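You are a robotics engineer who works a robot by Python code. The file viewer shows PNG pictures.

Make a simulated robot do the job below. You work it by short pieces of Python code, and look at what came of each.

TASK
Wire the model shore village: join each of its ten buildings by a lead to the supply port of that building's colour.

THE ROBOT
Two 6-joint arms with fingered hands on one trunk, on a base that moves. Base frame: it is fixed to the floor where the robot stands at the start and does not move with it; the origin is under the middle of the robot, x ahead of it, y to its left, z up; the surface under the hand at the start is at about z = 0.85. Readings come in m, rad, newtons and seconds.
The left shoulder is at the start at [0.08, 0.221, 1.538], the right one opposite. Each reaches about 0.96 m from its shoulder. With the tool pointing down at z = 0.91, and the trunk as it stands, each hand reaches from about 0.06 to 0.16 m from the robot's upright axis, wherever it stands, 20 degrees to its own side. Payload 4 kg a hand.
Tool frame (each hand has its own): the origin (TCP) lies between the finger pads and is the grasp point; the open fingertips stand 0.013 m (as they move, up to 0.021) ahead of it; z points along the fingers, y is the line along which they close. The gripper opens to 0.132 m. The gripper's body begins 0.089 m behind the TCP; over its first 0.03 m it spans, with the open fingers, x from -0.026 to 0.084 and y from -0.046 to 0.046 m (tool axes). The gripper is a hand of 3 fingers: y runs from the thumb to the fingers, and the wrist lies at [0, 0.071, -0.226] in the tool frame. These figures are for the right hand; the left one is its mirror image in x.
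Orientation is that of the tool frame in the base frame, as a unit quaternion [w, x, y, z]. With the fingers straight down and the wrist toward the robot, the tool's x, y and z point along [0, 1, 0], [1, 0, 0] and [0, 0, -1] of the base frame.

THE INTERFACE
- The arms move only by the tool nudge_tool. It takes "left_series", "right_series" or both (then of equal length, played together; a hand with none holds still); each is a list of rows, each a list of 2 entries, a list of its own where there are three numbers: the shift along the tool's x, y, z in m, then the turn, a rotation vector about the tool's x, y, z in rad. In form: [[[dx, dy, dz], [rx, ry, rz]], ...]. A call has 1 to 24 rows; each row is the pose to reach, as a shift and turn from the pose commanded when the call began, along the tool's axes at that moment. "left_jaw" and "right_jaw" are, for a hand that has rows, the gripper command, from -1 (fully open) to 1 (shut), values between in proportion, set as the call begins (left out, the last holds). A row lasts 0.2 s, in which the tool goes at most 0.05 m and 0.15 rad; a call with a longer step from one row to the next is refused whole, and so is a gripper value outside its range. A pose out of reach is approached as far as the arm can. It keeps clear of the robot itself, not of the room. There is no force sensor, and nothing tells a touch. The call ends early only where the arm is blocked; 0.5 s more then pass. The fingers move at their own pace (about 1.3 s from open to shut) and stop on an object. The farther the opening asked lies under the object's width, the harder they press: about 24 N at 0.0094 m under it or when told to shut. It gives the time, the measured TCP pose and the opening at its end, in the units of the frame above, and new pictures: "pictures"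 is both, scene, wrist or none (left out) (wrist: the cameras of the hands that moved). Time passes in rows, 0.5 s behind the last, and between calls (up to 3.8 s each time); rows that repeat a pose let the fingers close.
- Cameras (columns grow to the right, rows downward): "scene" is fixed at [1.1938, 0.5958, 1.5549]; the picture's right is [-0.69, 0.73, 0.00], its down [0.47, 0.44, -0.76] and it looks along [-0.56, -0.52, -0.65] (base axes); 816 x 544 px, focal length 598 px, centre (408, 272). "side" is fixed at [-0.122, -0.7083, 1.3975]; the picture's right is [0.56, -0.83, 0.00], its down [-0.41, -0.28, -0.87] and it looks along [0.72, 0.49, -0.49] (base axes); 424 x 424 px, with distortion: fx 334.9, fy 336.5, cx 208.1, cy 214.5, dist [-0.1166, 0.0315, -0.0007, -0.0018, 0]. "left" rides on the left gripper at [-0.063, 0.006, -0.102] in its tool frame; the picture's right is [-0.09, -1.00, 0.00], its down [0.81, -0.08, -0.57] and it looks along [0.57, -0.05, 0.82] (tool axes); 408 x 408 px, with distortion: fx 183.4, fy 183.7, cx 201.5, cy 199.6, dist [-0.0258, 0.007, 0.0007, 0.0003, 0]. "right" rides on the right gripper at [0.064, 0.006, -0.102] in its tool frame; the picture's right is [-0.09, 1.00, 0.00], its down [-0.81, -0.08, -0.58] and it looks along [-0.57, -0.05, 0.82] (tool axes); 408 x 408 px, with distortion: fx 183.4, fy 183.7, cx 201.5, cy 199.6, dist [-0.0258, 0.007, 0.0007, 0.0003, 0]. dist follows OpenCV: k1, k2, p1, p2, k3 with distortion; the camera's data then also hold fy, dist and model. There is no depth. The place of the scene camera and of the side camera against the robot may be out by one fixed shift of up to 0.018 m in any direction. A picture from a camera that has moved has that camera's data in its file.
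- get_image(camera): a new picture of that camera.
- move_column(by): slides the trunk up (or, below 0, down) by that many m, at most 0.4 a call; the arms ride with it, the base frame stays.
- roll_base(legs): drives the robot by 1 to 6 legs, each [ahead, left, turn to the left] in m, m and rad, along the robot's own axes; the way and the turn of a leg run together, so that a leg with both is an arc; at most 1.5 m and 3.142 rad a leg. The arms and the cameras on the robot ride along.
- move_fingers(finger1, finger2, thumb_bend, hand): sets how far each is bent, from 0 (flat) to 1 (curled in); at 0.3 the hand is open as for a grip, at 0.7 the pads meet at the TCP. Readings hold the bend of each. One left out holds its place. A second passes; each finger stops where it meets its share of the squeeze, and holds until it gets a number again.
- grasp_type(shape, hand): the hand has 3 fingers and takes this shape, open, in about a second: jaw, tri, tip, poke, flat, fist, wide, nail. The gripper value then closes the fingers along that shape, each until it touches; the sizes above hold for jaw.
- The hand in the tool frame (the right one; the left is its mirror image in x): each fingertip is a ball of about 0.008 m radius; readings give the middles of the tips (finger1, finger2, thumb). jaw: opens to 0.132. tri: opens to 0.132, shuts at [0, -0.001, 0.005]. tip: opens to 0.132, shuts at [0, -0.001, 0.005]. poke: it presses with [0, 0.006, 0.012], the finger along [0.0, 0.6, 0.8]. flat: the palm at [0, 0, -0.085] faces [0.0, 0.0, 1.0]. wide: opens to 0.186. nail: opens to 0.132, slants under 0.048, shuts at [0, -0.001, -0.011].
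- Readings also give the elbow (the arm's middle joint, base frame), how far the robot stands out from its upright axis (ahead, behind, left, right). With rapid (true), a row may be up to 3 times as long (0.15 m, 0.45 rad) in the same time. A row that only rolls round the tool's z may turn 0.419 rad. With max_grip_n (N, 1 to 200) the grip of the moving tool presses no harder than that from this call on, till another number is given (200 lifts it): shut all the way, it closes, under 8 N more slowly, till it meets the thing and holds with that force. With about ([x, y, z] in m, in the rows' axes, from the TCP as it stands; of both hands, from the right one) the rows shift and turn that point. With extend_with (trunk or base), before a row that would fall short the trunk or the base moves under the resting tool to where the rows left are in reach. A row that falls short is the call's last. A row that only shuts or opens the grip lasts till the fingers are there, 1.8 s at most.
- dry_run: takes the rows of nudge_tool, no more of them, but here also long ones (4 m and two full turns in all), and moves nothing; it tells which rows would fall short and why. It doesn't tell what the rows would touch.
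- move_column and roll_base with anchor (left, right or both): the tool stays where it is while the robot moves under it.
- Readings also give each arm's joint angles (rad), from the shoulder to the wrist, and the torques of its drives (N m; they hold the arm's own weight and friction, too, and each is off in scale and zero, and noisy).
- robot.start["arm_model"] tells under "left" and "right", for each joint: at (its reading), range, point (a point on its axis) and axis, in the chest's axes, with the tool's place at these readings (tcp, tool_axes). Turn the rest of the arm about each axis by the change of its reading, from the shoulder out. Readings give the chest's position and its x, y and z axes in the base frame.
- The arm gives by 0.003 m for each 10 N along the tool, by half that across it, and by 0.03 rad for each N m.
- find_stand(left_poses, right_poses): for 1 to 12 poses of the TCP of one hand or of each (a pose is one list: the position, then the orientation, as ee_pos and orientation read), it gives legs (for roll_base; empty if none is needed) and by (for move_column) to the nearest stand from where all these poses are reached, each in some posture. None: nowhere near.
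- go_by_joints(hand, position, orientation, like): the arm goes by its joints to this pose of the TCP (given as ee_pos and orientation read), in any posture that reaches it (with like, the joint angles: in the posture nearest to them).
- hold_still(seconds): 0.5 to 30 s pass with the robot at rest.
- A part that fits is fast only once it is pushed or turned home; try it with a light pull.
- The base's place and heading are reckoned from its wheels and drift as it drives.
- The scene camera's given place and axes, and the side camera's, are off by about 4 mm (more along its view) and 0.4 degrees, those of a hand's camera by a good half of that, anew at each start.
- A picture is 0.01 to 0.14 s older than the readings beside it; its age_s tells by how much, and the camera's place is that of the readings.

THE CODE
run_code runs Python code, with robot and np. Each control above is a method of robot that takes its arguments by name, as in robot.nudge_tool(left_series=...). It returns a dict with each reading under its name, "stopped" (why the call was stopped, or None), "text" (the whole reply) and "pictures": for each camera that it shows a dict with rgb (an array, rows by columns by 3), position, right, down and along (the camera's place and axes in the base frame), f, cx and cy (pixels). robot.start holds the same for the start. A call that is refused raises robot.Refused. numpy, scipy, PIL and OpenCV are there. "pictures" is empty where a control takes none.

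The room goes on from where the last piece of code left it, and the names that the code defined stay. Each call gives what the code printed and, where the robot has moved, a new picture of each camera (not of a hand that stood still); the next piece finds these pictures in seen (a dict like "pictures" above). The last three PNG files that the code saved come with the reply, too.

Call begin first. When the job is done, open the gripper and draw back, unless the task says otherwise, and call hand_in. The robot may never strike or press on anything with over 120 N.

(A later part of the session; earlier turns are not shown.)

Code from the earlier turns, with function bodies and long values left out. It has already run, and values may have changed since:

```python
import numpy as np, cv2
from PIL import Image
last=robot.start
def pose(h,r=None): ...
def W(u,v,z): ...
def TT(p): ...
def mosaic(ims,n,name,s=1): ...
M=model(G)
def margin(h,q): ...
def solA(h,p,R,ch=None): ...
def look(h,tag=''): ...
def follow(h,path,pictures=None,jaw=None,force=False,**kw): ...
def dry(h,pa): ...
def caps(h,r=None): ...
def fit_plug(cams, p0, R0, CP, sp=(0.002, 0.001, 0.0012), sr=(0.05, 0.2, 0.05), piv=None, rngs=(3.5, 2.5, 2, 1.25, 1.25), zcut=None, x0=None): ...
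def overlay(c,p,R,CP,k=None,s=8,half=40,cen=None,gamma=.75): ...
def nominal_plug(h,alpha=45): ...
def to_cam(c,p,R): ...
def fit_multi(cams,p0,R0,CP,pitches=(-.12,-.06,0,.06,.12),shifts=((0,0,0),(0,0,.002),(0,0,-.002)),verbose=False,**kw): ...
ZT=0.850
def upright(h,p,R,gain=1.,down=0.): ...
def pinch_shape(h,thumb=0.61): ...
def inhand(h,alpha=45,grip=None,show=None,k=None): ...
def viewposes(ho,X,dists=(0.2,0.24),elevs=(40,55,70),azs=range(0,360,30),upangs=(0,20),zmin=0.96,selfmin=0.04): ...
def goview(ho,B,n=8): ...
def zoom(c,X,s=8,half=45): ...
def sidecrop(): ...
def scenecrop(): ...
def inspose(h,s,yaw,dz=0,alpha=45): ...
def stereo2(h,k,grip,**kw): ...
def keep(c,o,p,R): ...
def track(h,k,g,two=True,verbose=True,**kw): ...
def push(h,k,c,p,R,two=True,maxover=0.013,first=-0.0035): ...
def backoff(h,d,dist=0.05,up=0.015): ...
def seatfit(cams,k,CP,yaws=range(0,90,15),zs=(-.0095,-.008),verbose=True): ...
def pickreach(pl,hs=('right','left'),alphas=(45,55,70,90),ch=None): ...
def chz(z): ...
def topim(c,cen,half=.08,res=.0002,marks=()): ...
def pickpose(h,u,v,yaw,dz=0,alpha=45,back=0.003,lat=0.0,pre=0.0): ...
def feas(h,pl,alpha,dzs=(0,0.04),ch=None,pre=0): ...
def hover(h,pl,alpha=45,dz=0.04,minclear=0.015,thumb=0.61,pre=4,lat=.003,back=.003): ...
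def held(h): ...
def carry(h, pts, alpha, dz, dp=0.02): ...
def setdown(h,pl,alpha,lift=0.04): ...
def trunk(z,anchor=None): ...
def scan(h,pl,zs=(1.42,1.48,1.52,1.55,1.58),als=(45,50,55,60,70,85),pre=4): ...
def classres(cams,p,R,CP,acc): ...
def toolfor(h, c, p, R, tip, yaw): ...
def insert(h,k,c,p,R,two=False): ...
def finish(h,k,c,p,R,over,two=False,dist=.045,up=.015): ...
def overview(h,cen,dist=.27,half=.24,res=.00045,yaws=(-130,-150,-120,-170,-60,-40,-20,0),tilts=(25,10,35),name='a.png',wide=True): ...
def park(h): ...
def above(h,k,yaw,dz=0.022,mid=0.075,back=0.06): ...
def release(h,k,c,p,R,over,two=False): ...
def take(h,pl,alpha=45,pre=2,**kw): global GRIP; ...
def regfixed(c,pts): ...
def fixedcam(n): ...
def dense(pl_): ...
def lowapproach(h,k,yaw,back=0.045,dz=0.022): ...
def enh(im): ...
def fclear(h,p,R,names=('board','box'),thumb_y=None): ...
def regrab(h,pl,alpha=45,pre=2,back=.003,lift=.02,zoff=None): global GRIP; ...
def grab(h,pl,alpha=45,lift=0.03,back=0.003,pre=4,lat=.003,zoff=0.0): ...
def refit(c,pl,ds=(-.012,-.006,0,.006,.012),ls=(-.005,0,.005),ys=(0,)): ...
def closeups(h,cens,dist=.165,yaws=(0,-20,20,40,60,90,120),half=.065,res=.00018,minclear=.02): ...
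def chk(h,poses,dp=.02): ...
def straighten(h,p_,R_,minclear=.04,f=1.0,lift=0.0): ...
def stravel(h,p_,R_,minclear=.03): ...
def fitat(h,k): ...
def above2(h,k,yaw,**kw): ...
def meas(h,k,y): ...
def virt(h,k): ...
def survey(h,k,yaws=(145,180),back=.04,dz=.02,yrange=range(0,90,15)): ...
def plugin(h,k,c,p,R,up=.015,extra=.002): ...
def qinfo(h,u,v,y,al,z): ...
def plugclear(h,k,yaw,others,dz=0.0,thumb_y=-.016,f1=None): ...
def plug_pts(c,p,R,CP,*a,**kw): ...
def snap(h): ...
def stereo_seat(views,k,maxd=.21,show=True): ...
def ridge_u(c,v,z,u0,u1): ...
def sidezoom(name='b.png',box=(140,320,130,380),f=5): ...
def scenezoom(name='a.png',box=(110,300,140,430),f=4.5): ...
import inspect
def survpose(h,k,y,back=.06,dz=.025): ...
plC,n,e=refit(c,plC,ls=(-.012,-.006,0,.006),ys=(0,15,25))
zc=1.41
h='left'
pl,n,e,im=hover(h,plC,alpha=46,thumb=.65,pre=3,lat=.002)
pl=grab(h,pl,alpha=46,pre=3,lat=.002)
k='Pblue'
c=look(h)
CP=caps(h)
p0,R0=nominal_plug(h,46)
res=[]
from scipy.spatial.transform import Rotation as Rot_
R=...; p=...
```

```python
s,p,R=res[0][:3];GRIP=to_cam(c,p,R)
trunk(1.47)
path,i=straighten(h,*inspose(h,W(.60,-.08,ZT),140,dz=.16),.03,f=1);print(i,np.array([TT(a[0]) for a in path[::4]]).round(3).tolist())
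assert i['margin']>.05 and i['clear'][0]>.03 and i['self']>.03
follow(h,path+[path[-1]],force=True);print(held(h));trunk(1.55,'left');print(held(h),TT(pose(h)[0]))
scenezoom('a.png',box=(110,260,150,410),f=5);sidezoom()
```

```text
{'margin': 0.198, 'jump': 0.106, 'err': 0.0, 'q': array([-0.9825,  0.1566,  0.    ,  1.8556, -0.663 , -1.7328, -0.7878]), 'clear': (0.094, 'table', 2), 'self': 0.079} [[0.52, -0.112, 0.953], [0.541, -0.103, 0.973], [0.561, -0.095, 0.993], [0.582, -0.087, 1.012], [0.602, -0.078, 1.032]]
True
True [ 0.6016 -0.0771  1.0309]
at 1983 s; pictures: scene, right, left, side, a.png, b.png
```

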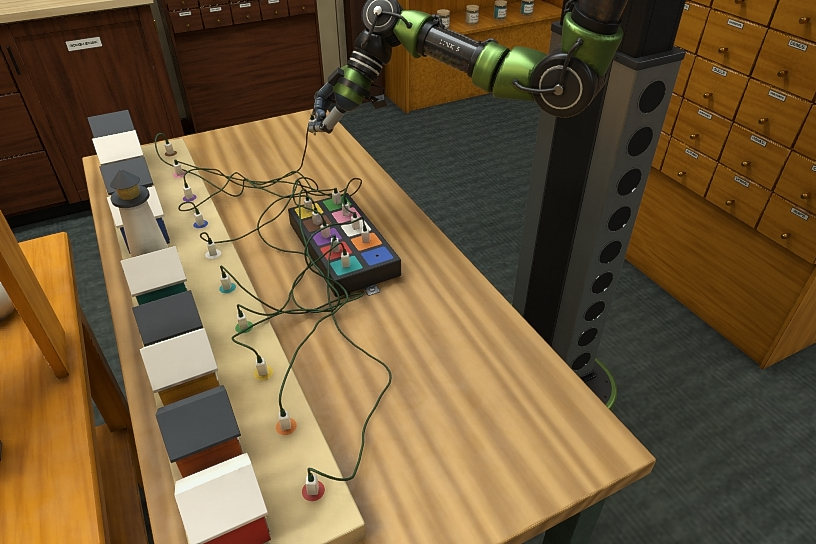

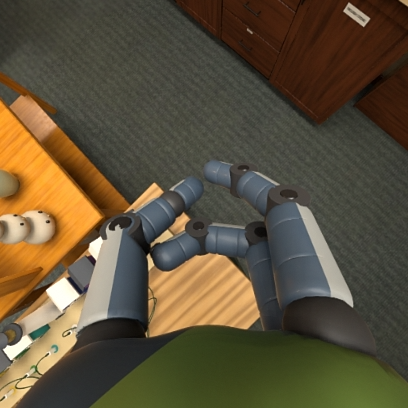

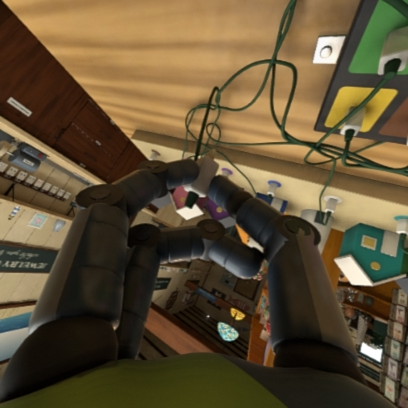

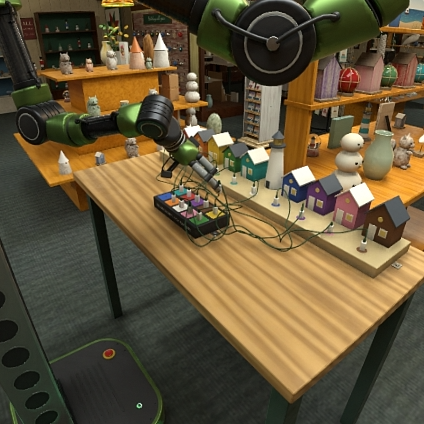

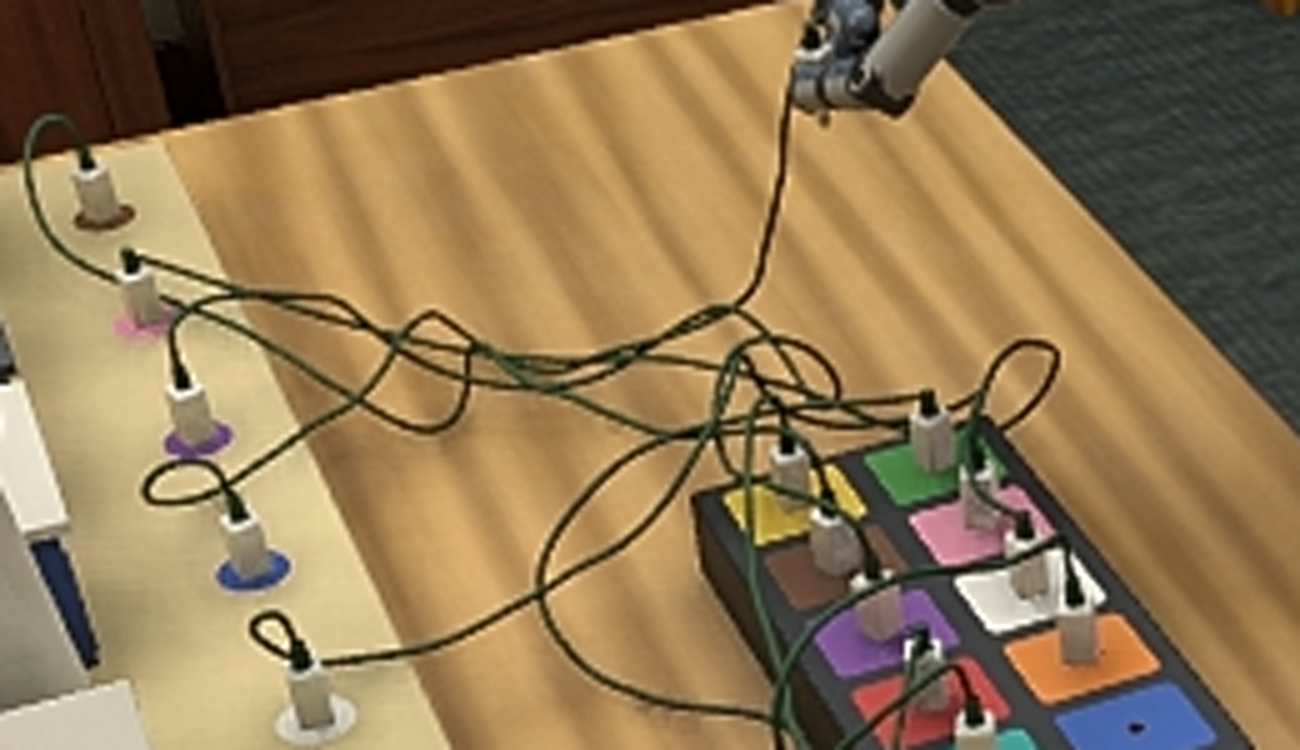

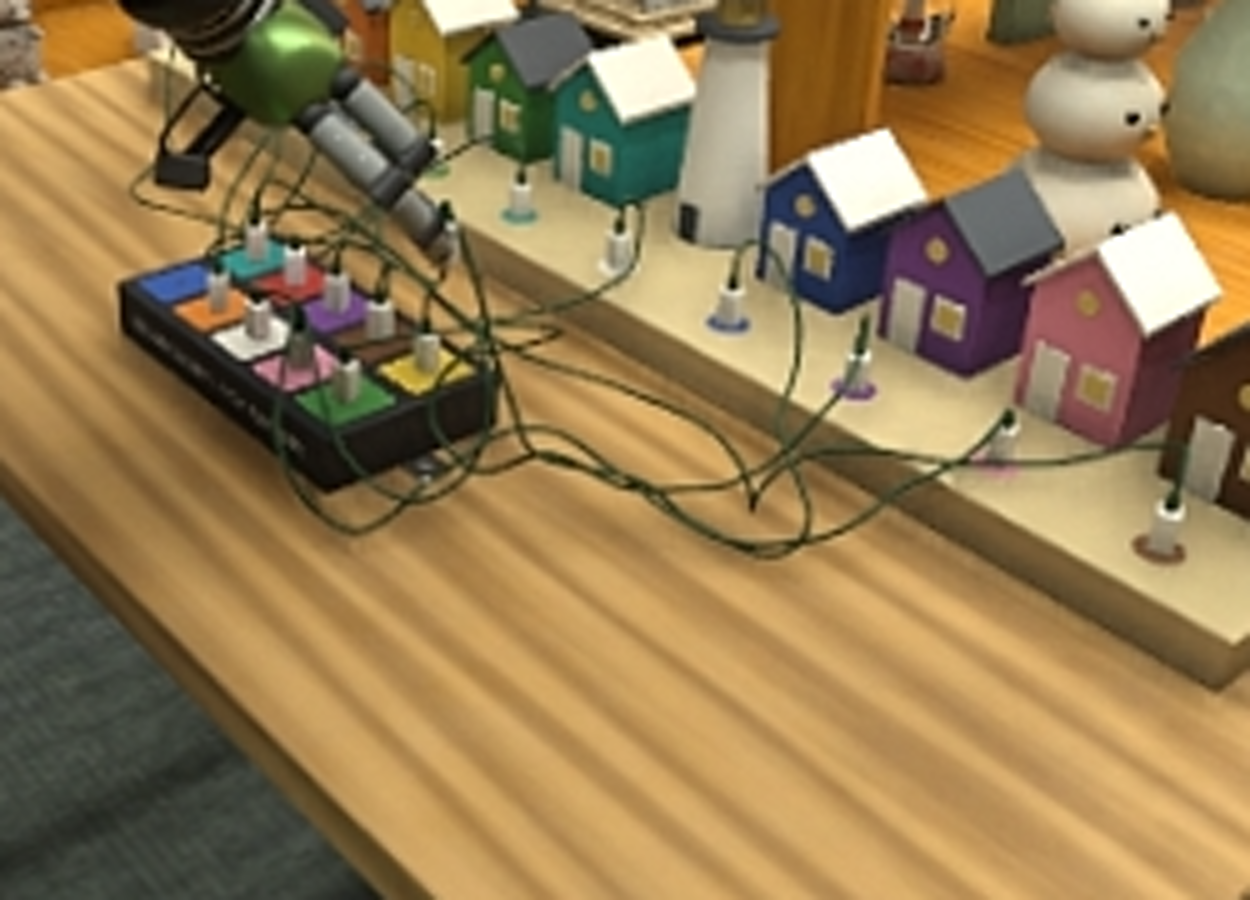

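```python
def step(u,v,y,dz):
    global c,p,R
    path,i=chk(h,[inspose(h,W(u,v,ZT),y,dz=dz)],dp=.012);assert i['margin']>.05 and i['clear'][0]>.015,i
    follow(h,path+[path[-1]],force=True)
    c,p,R,inf=inhand(h,grip=GRIP);print(held(h),last[h+'_fingertips'][0],last[h+'_fingertips'][2],np.array(last[h+'_joint torques']))
step(.605,-.02,143,.17);step(.60,.04,146,.17)
scenezoom('a.png',box=(110,290,150,410),f=5);sidezoom()
```

```text
inhand [ 0.0003 -0.0001 -0.0002  0.0122  0.0583 -0.0205] score 0.72 [89] tilt [-1.524  -1.2237]
True [-0.0117, 0.0101, 0.0021] [-0.0005, -0.0104, 0.005] [-2.13  9.64  1.18  6.98 -0.65  0.33  0.36]
inhand [ 0.0002  0.0001  0.0002  0.0433  0.0498 -0.0283] score 0.70 [91] tilt [-1.737  -0.2049]
True [-0.0117, 0.0101, 0.0021] [-0.0005, -0.0104, 0.005] [-1.46  7.51  1.37  6.77 -0.63  0.36  0.35]
at 1986 s; pictures: scene, left, side, a.png, b.png
```

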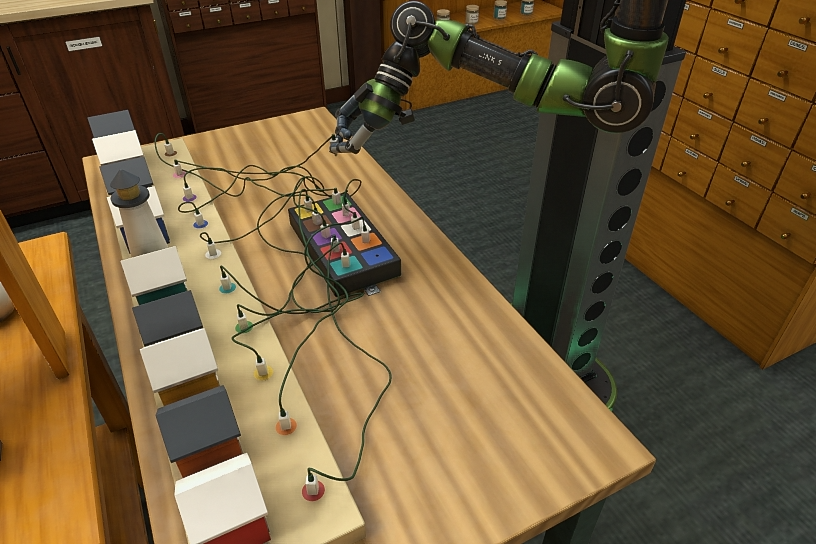

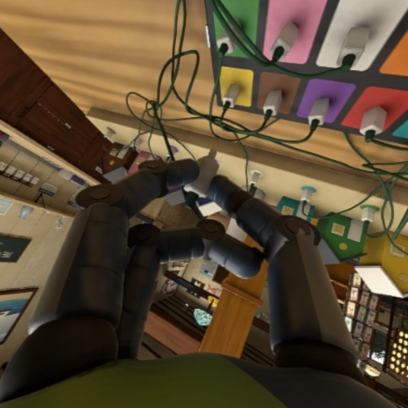

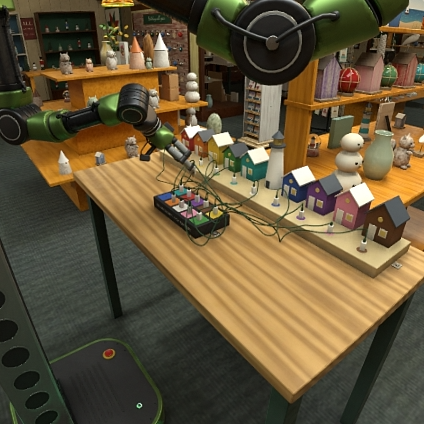

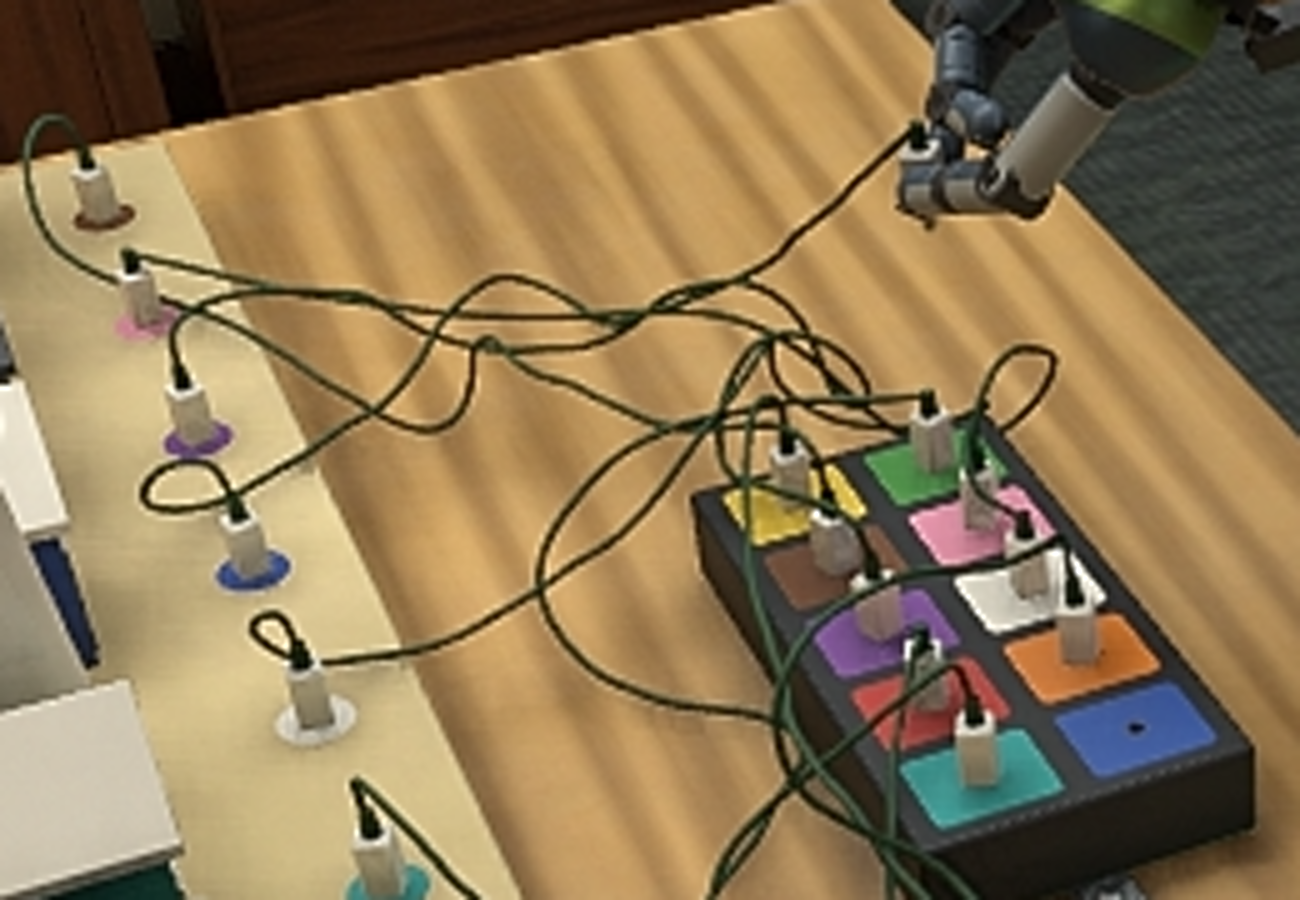

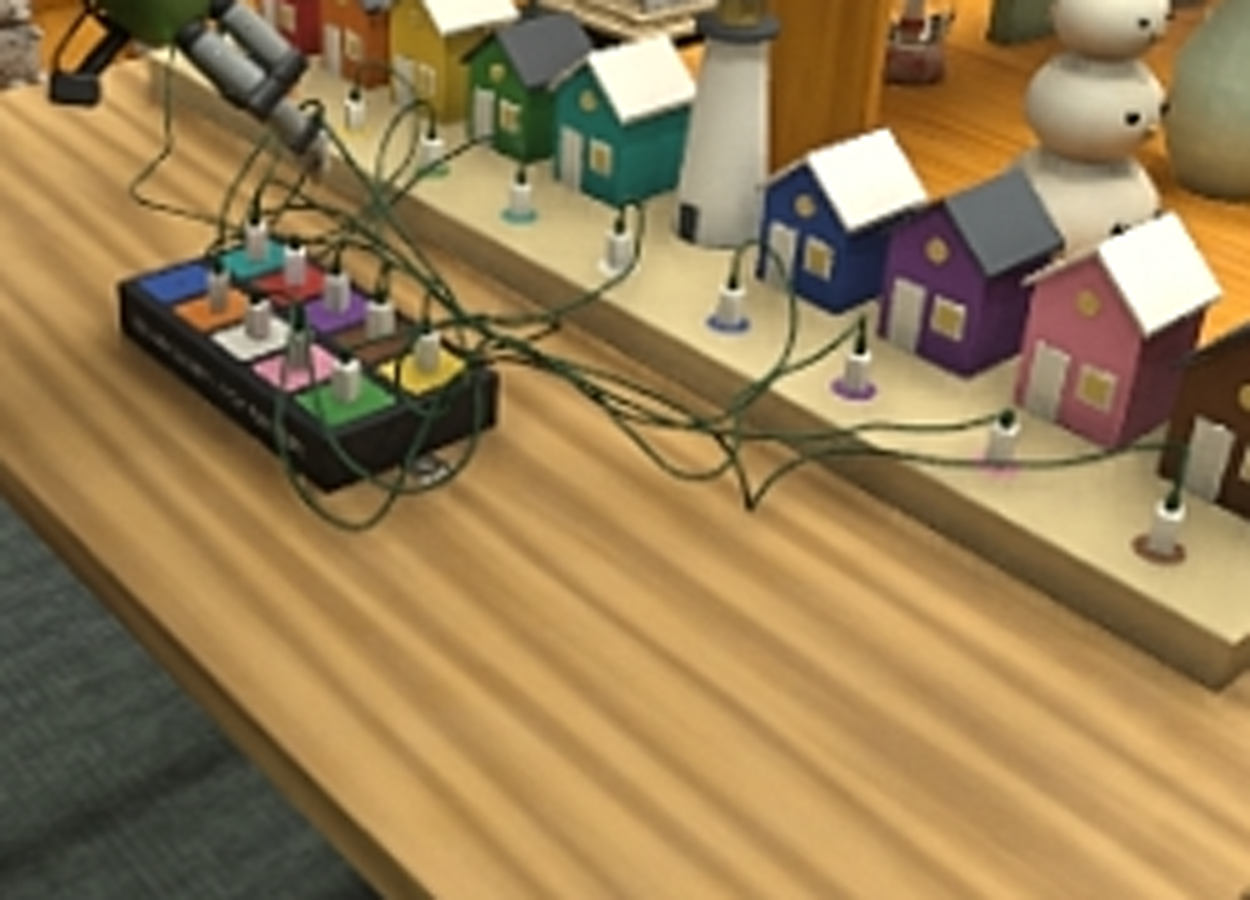

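```python
step(.595,.10,148,.16);step(.59,.15,150,.145)
scenezoom('a.png',box=(110,290,150,410),f=5);sidezoom()
```

```text
inhand [ 0.0003 -0.     -0.0001  0.0322  0.0439 -0.0268] score 0.71 [89] tilt [-1.5995 -0.3319]
True [-0.0117, 0.0101, 0.0021] [-0.0005, -0.0104, 0.005] [-1.15  5.32  1.21  7.06 -0.65  0.51  0.38]
inhand [ 0.0003  0.0001  0.0001  0.0155  0.0382 -0.0252] score 0.64 [83] tilt [-2.1822 -0.13  ]
True [-0.0117, 0.0101, 0.0021] [-0.0005, -0.0104, 0.005] [-1.77  3.59  1.54  6.81 -0.63  0.48  0.37]
at 1989 s; pictures: scene, left, side, a.png, b.png
```

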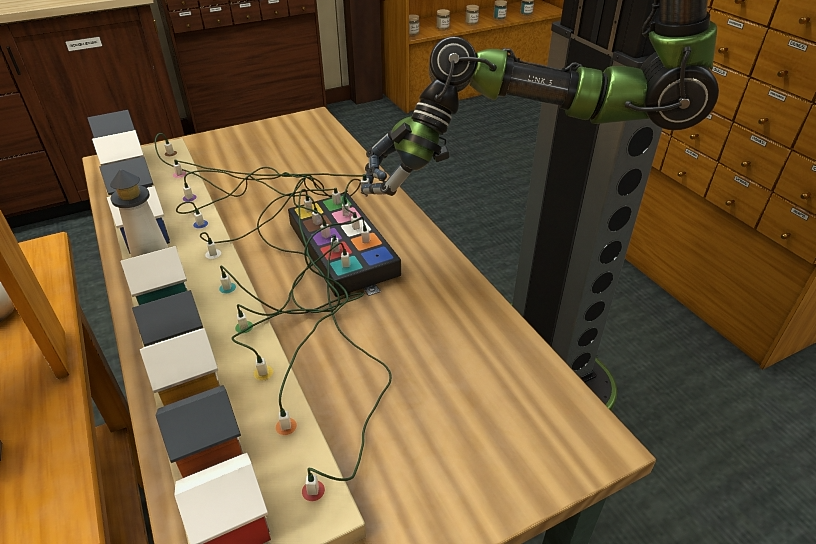

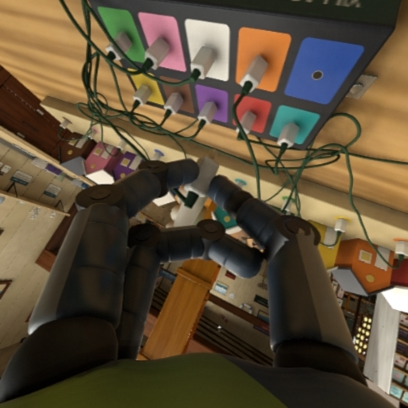

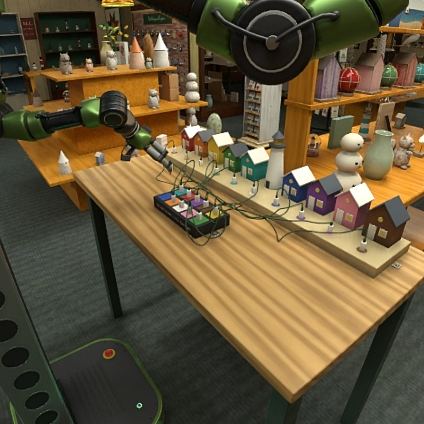

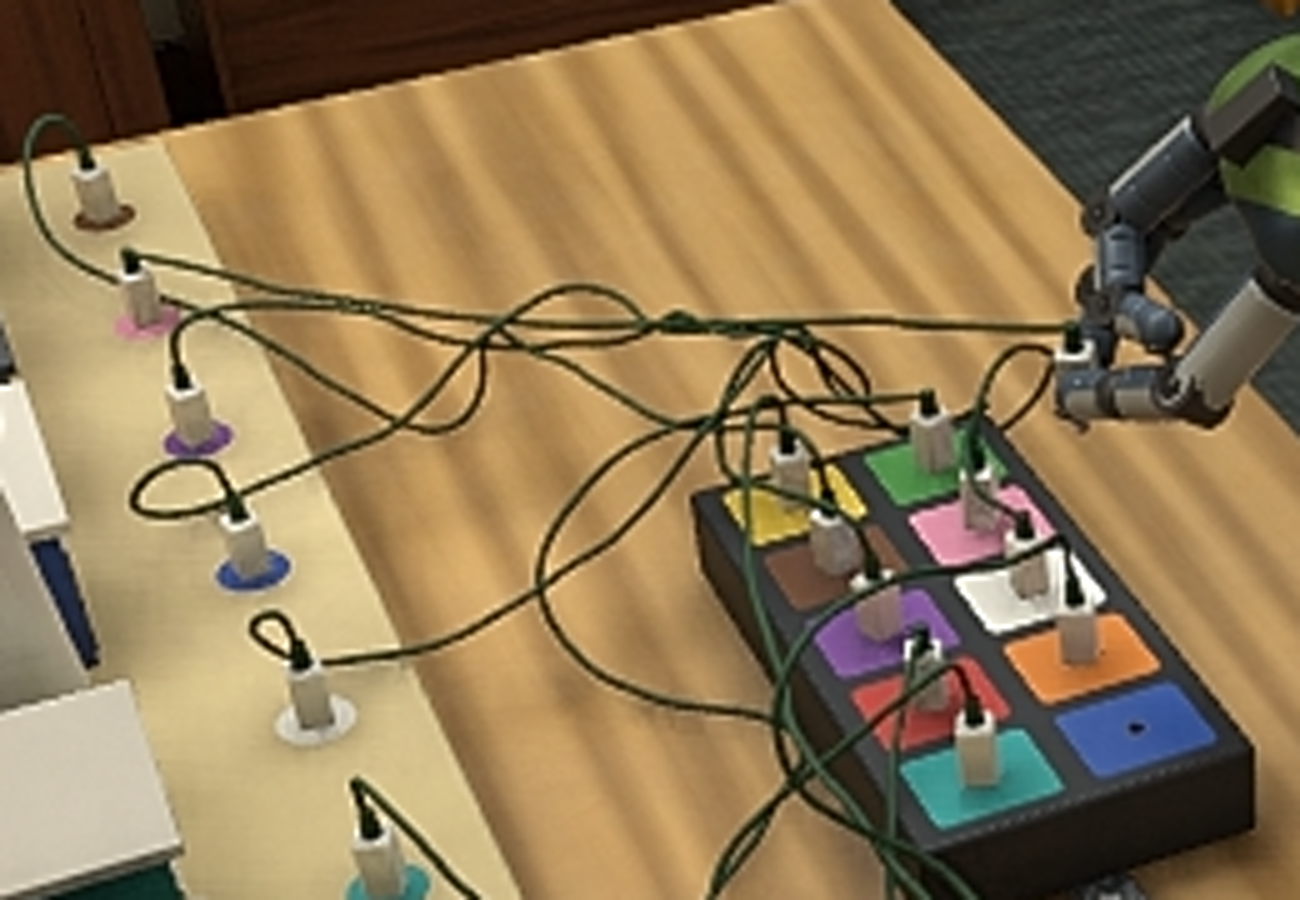

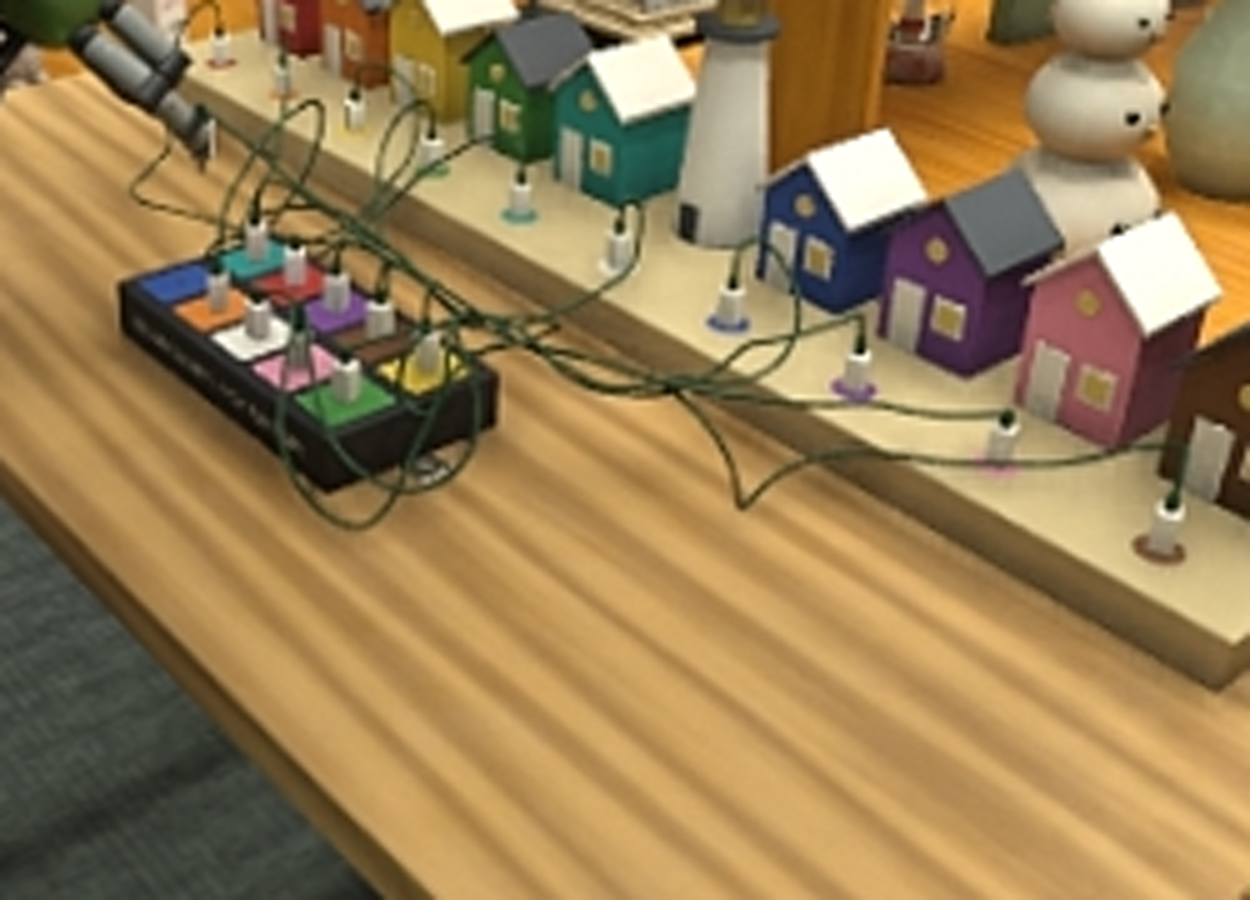

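```python
step(.585,.205,150,.125);step(.583,.212,150,.09)
scenezoom('a.png',box=(110,290,150,410),f=5);sidezoom()
```

```text
inhand [ 0.0003  0.0001  0.0001  0.0429  0.0425 -0.0276] score 0.78 [90] tilt [-1.8849 -0.2218]
True [-0.0117, 0.0101, 0.0021] [-0.0005, -0.0104, 0.005] [-0.93  2.12  1.33  6.76 -0.55  0.6   0.31]
inhand [ 0.0002  0.0001  0.0003  0.0537  0.0377 -0.0213] score 0.60 [86] tilt [-2.6569 -0.7114]
True [-0.0117, 0.0101, 0.0021] [-0.0005, -0.0104, 0.005] [-2.13  2.6   1.38  6.93 -0.51  0.44  0.36]
at 1992 s; pictures: scene, left, side, a.png, b.png
```

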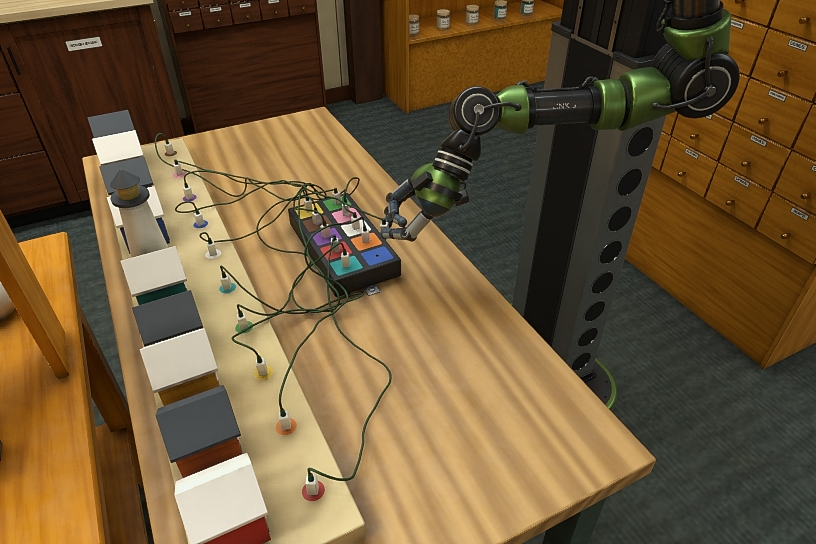

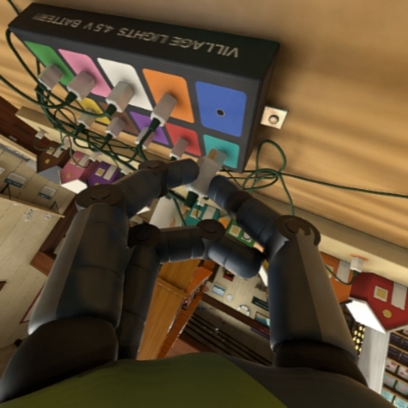

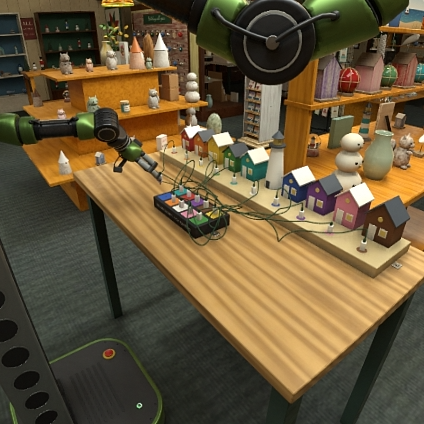

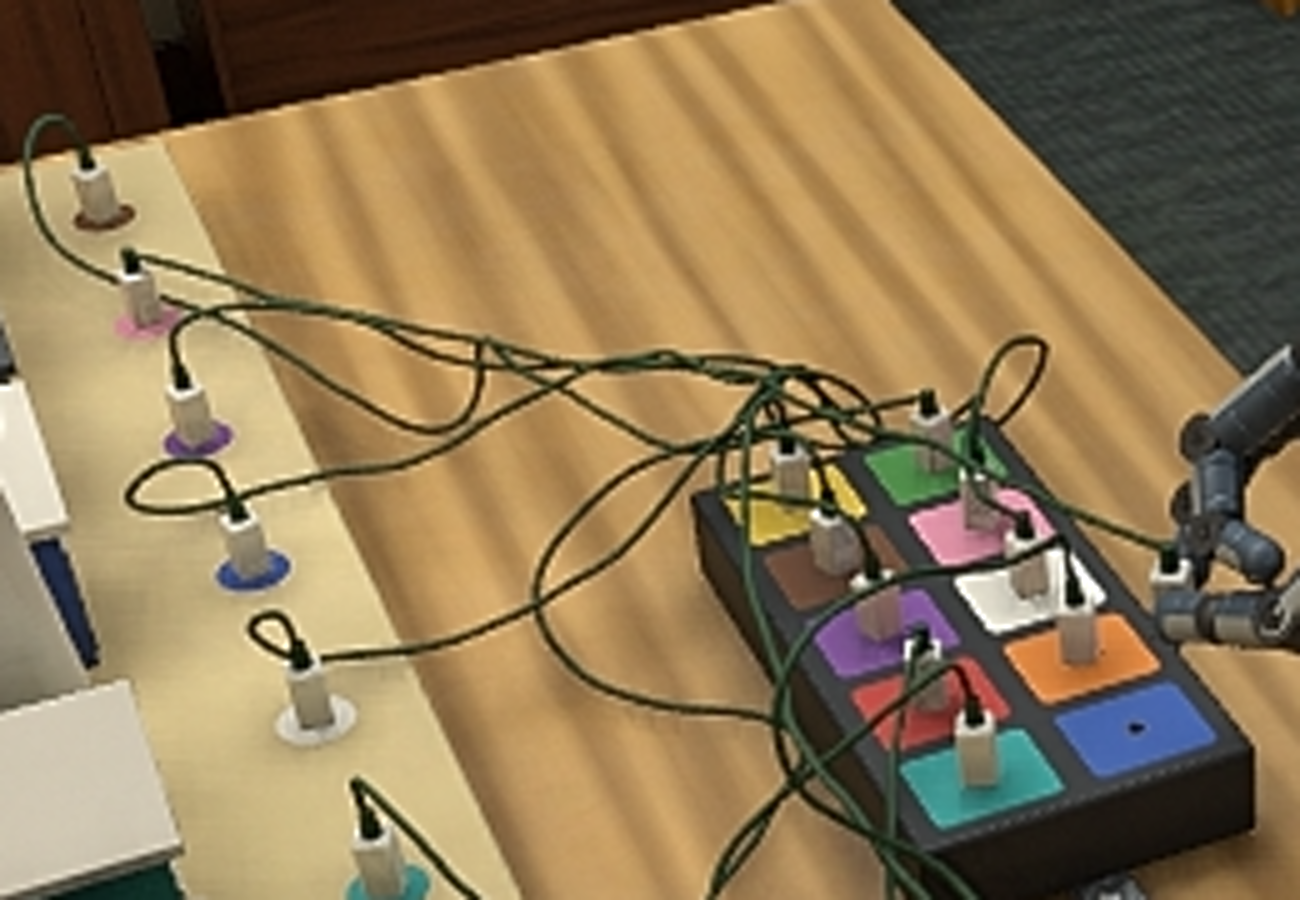

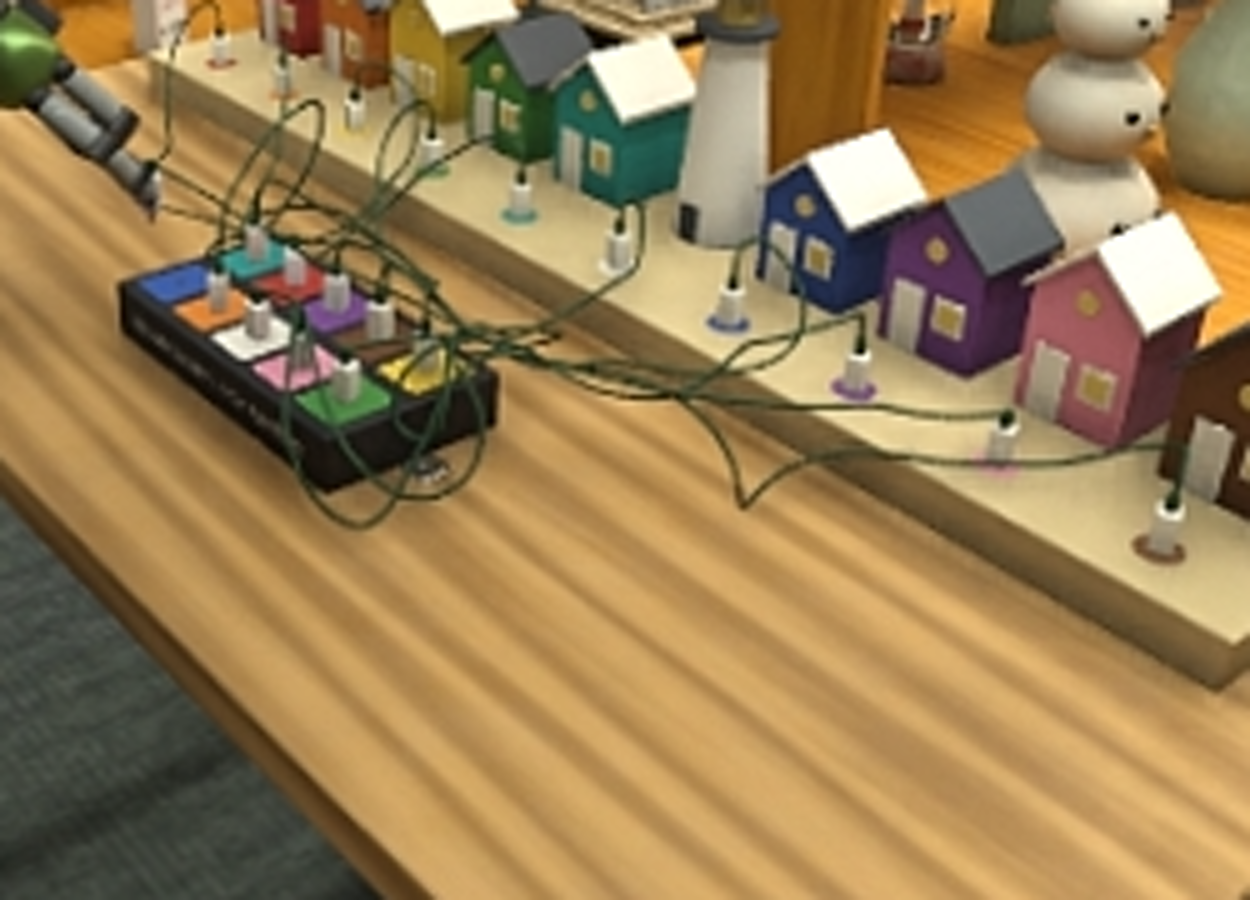

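```python
path,i=chk(h,[inspose(h,M[k]+W(-.004,.004,0),150,dz=.021)],dp=.012);print(i)
follow(h,path+[path[-1]],force=True)
c,p,R,inf=fitat(h,k);scenezoom('b.png',box=(170,330,270,460),f=6)
```

```text
{'margin': 0.645, 'jump': 0.048, 'err': 0.0, 'q': array([-0.4147, -0.3611,  0.    ,  1.8422, -0.5897, -1.0798, -0.7989]), 'clear': (0.0262, 'box', 2), 'self': 0.444}
inhand [ 0.0002  0.0002  0.0004  0.0067  0.0429 -0.0187] score 0.77 [95] tilt [-2.0694 -0.7598]
tip [-1.0008 -0.7277 13.3607] from pick fit [-1.6247 -0.5382 13.4986] [-4.6932 -0.2364]
at 1993 s; pictures: scene, left, side, a.png, b.png
```

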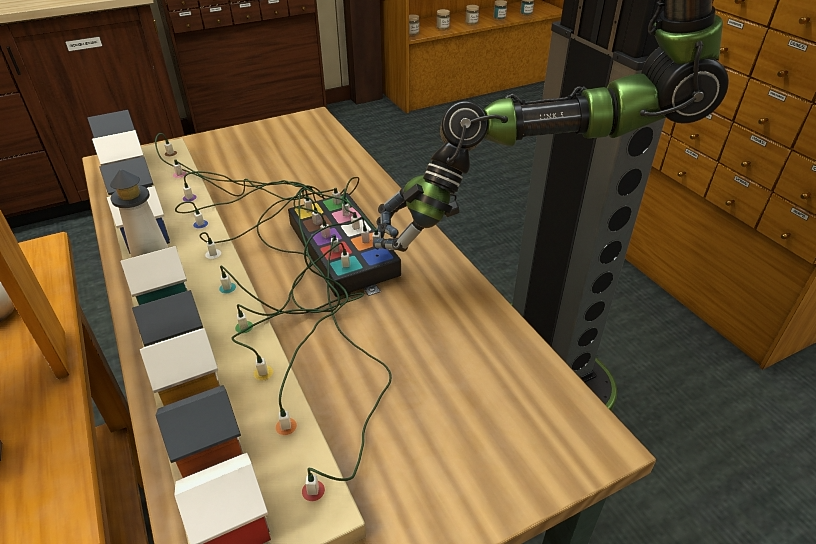

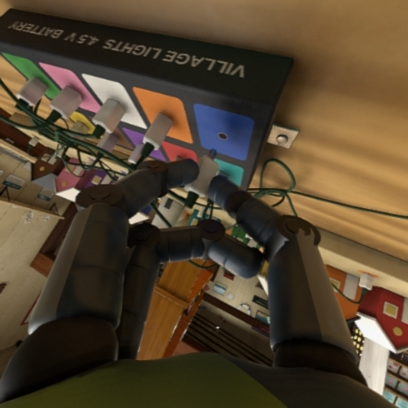

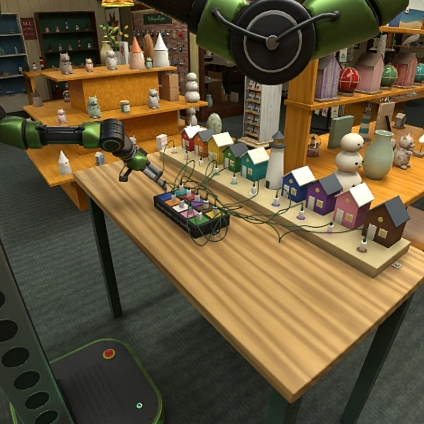

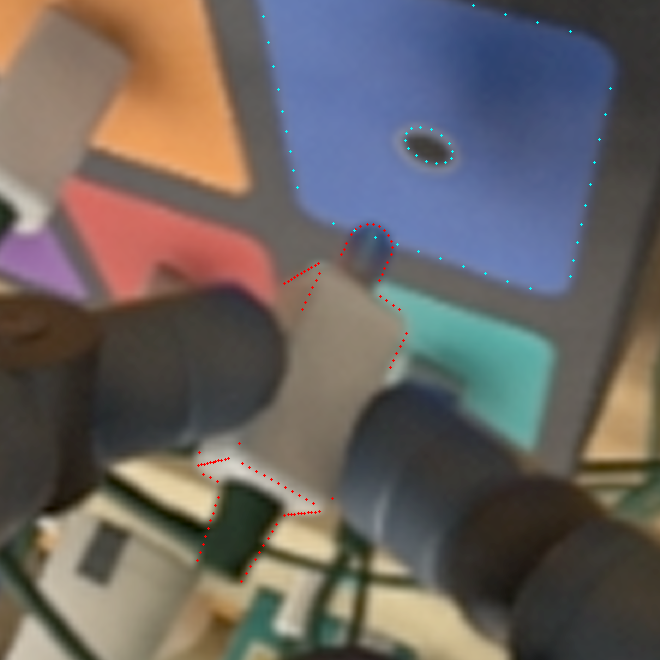

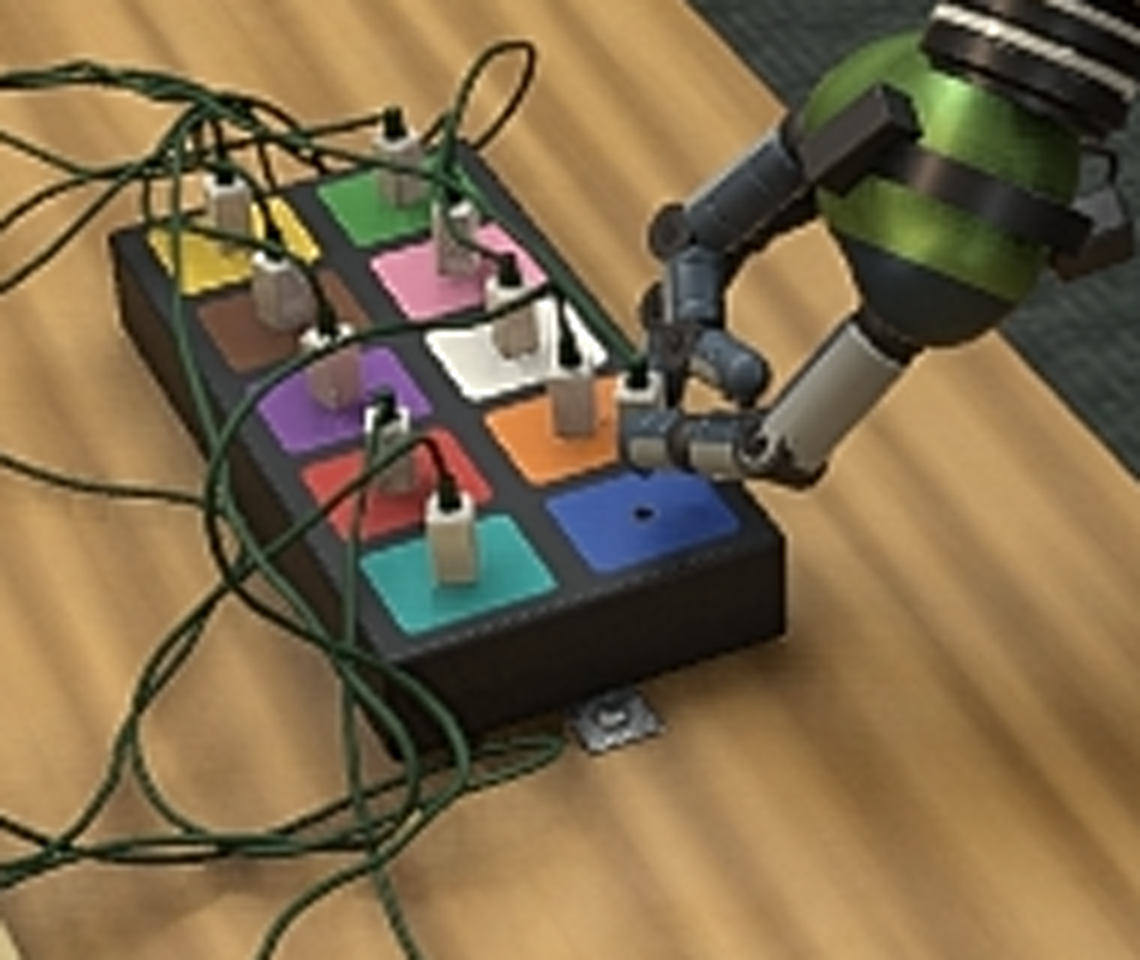

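```python
ok,c,p,R,over=plugin(h,k,c,p,R,up=.008);print(ok,over);scenezoom('c.png',box=(170,330,270,460),f=6)
```

```text
tip [-0.19 -0.48  5.41] tilt [-0.  -0.1] dx [-0.  -0.  -0.   0.4  0.2  0. ] rms 0.29 tq [ 2.83  7.2  -0.54  0.57]
tip [-0.38  0.81  2.16] tilt [-0.1  0. ] dx [ 0.  -0.1  0.   1.3 -0.1  0. ] rms 0.28 tq [ 3.55  6.53 -0.49  0.4 ]
tip [ 0.7  -0.63  1.5 ] tilt [ 0.3 -0.1] dx [-0.  -0.  -0.   0.6  0.4 -0.1] rms 0.17 tq [ 3.6   6.69 -0.45  0.45]
tip [ 1.13 -0.28 -2.21] tilt [ 4.1 -0.6] dx [-0.5  0.  -0.  -0.1  3.1 -1.9] rms 0.25 tq [ 1.51  5.29 -0.24  0.19]
tip [ 1.86 -0.51 -3.55] tilt [ 3.8 -0.4] dx [-0.5  0.2 -0.1  0.  -0.3 -0. ] rms 0.31 tq [ 1.95  4.15 -0.19  0.11]
tip [ 1.69 -0.54 -4.65] tilt [ 2.5 -0.1] dx [-0.9  0.4  0.1 -0.4 -1.2  0.4] rms 0.27 tq [ 1.39  2.7  -0.09 -0.23]
tip [ 1.63 -0.36 -7.91] tilt [0.8 0.1] dx [-0.   0.2 -0.   0.3 -1.5  0.9] rms 0.33 tq [ 1.77  3.44 -0.34 -0.13]
tip [ 1.78 -0.54 -9.48] tilt [ 1.6 -0.2] dx [-0.2  0.2  0.  -0.8  0.8 -0.2] rms 0.35 tq [ 1.89  2.53 -0.23 -0.25]
seated 6.0
tip [ 1.87 -0.66 -9.51] tilt [ 2.  -0.5] dx [-0.7  0.3  0.  -0.9  0.4 -0. ] rms 0.34 tq [ 1.38  1.52 -0.11 -0.34]
Pblue tip [ 0.71 -0.39 -9.43] tilt [ 0.4 -0.5] score 0.72 [-9.4, -9.3, -9.3, -9.4]
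[0.5961 0.2005 0.9096] f1 [0.5861 0.1782 0.9057] [-0.0119  0.0211  0.0049] [-1.27  3.51  6.86 -0.41  0.47  0.29]
Pblue tip [ -0.09   0.46 -10.04] tilt [-1.3  0.8] score 0.81 [-10.0, -9.5, -9.6, -9.4]
True 0.007988706479030978
at 2005 s; pictures: scene, left, side, a.png, b.png, c.png
```

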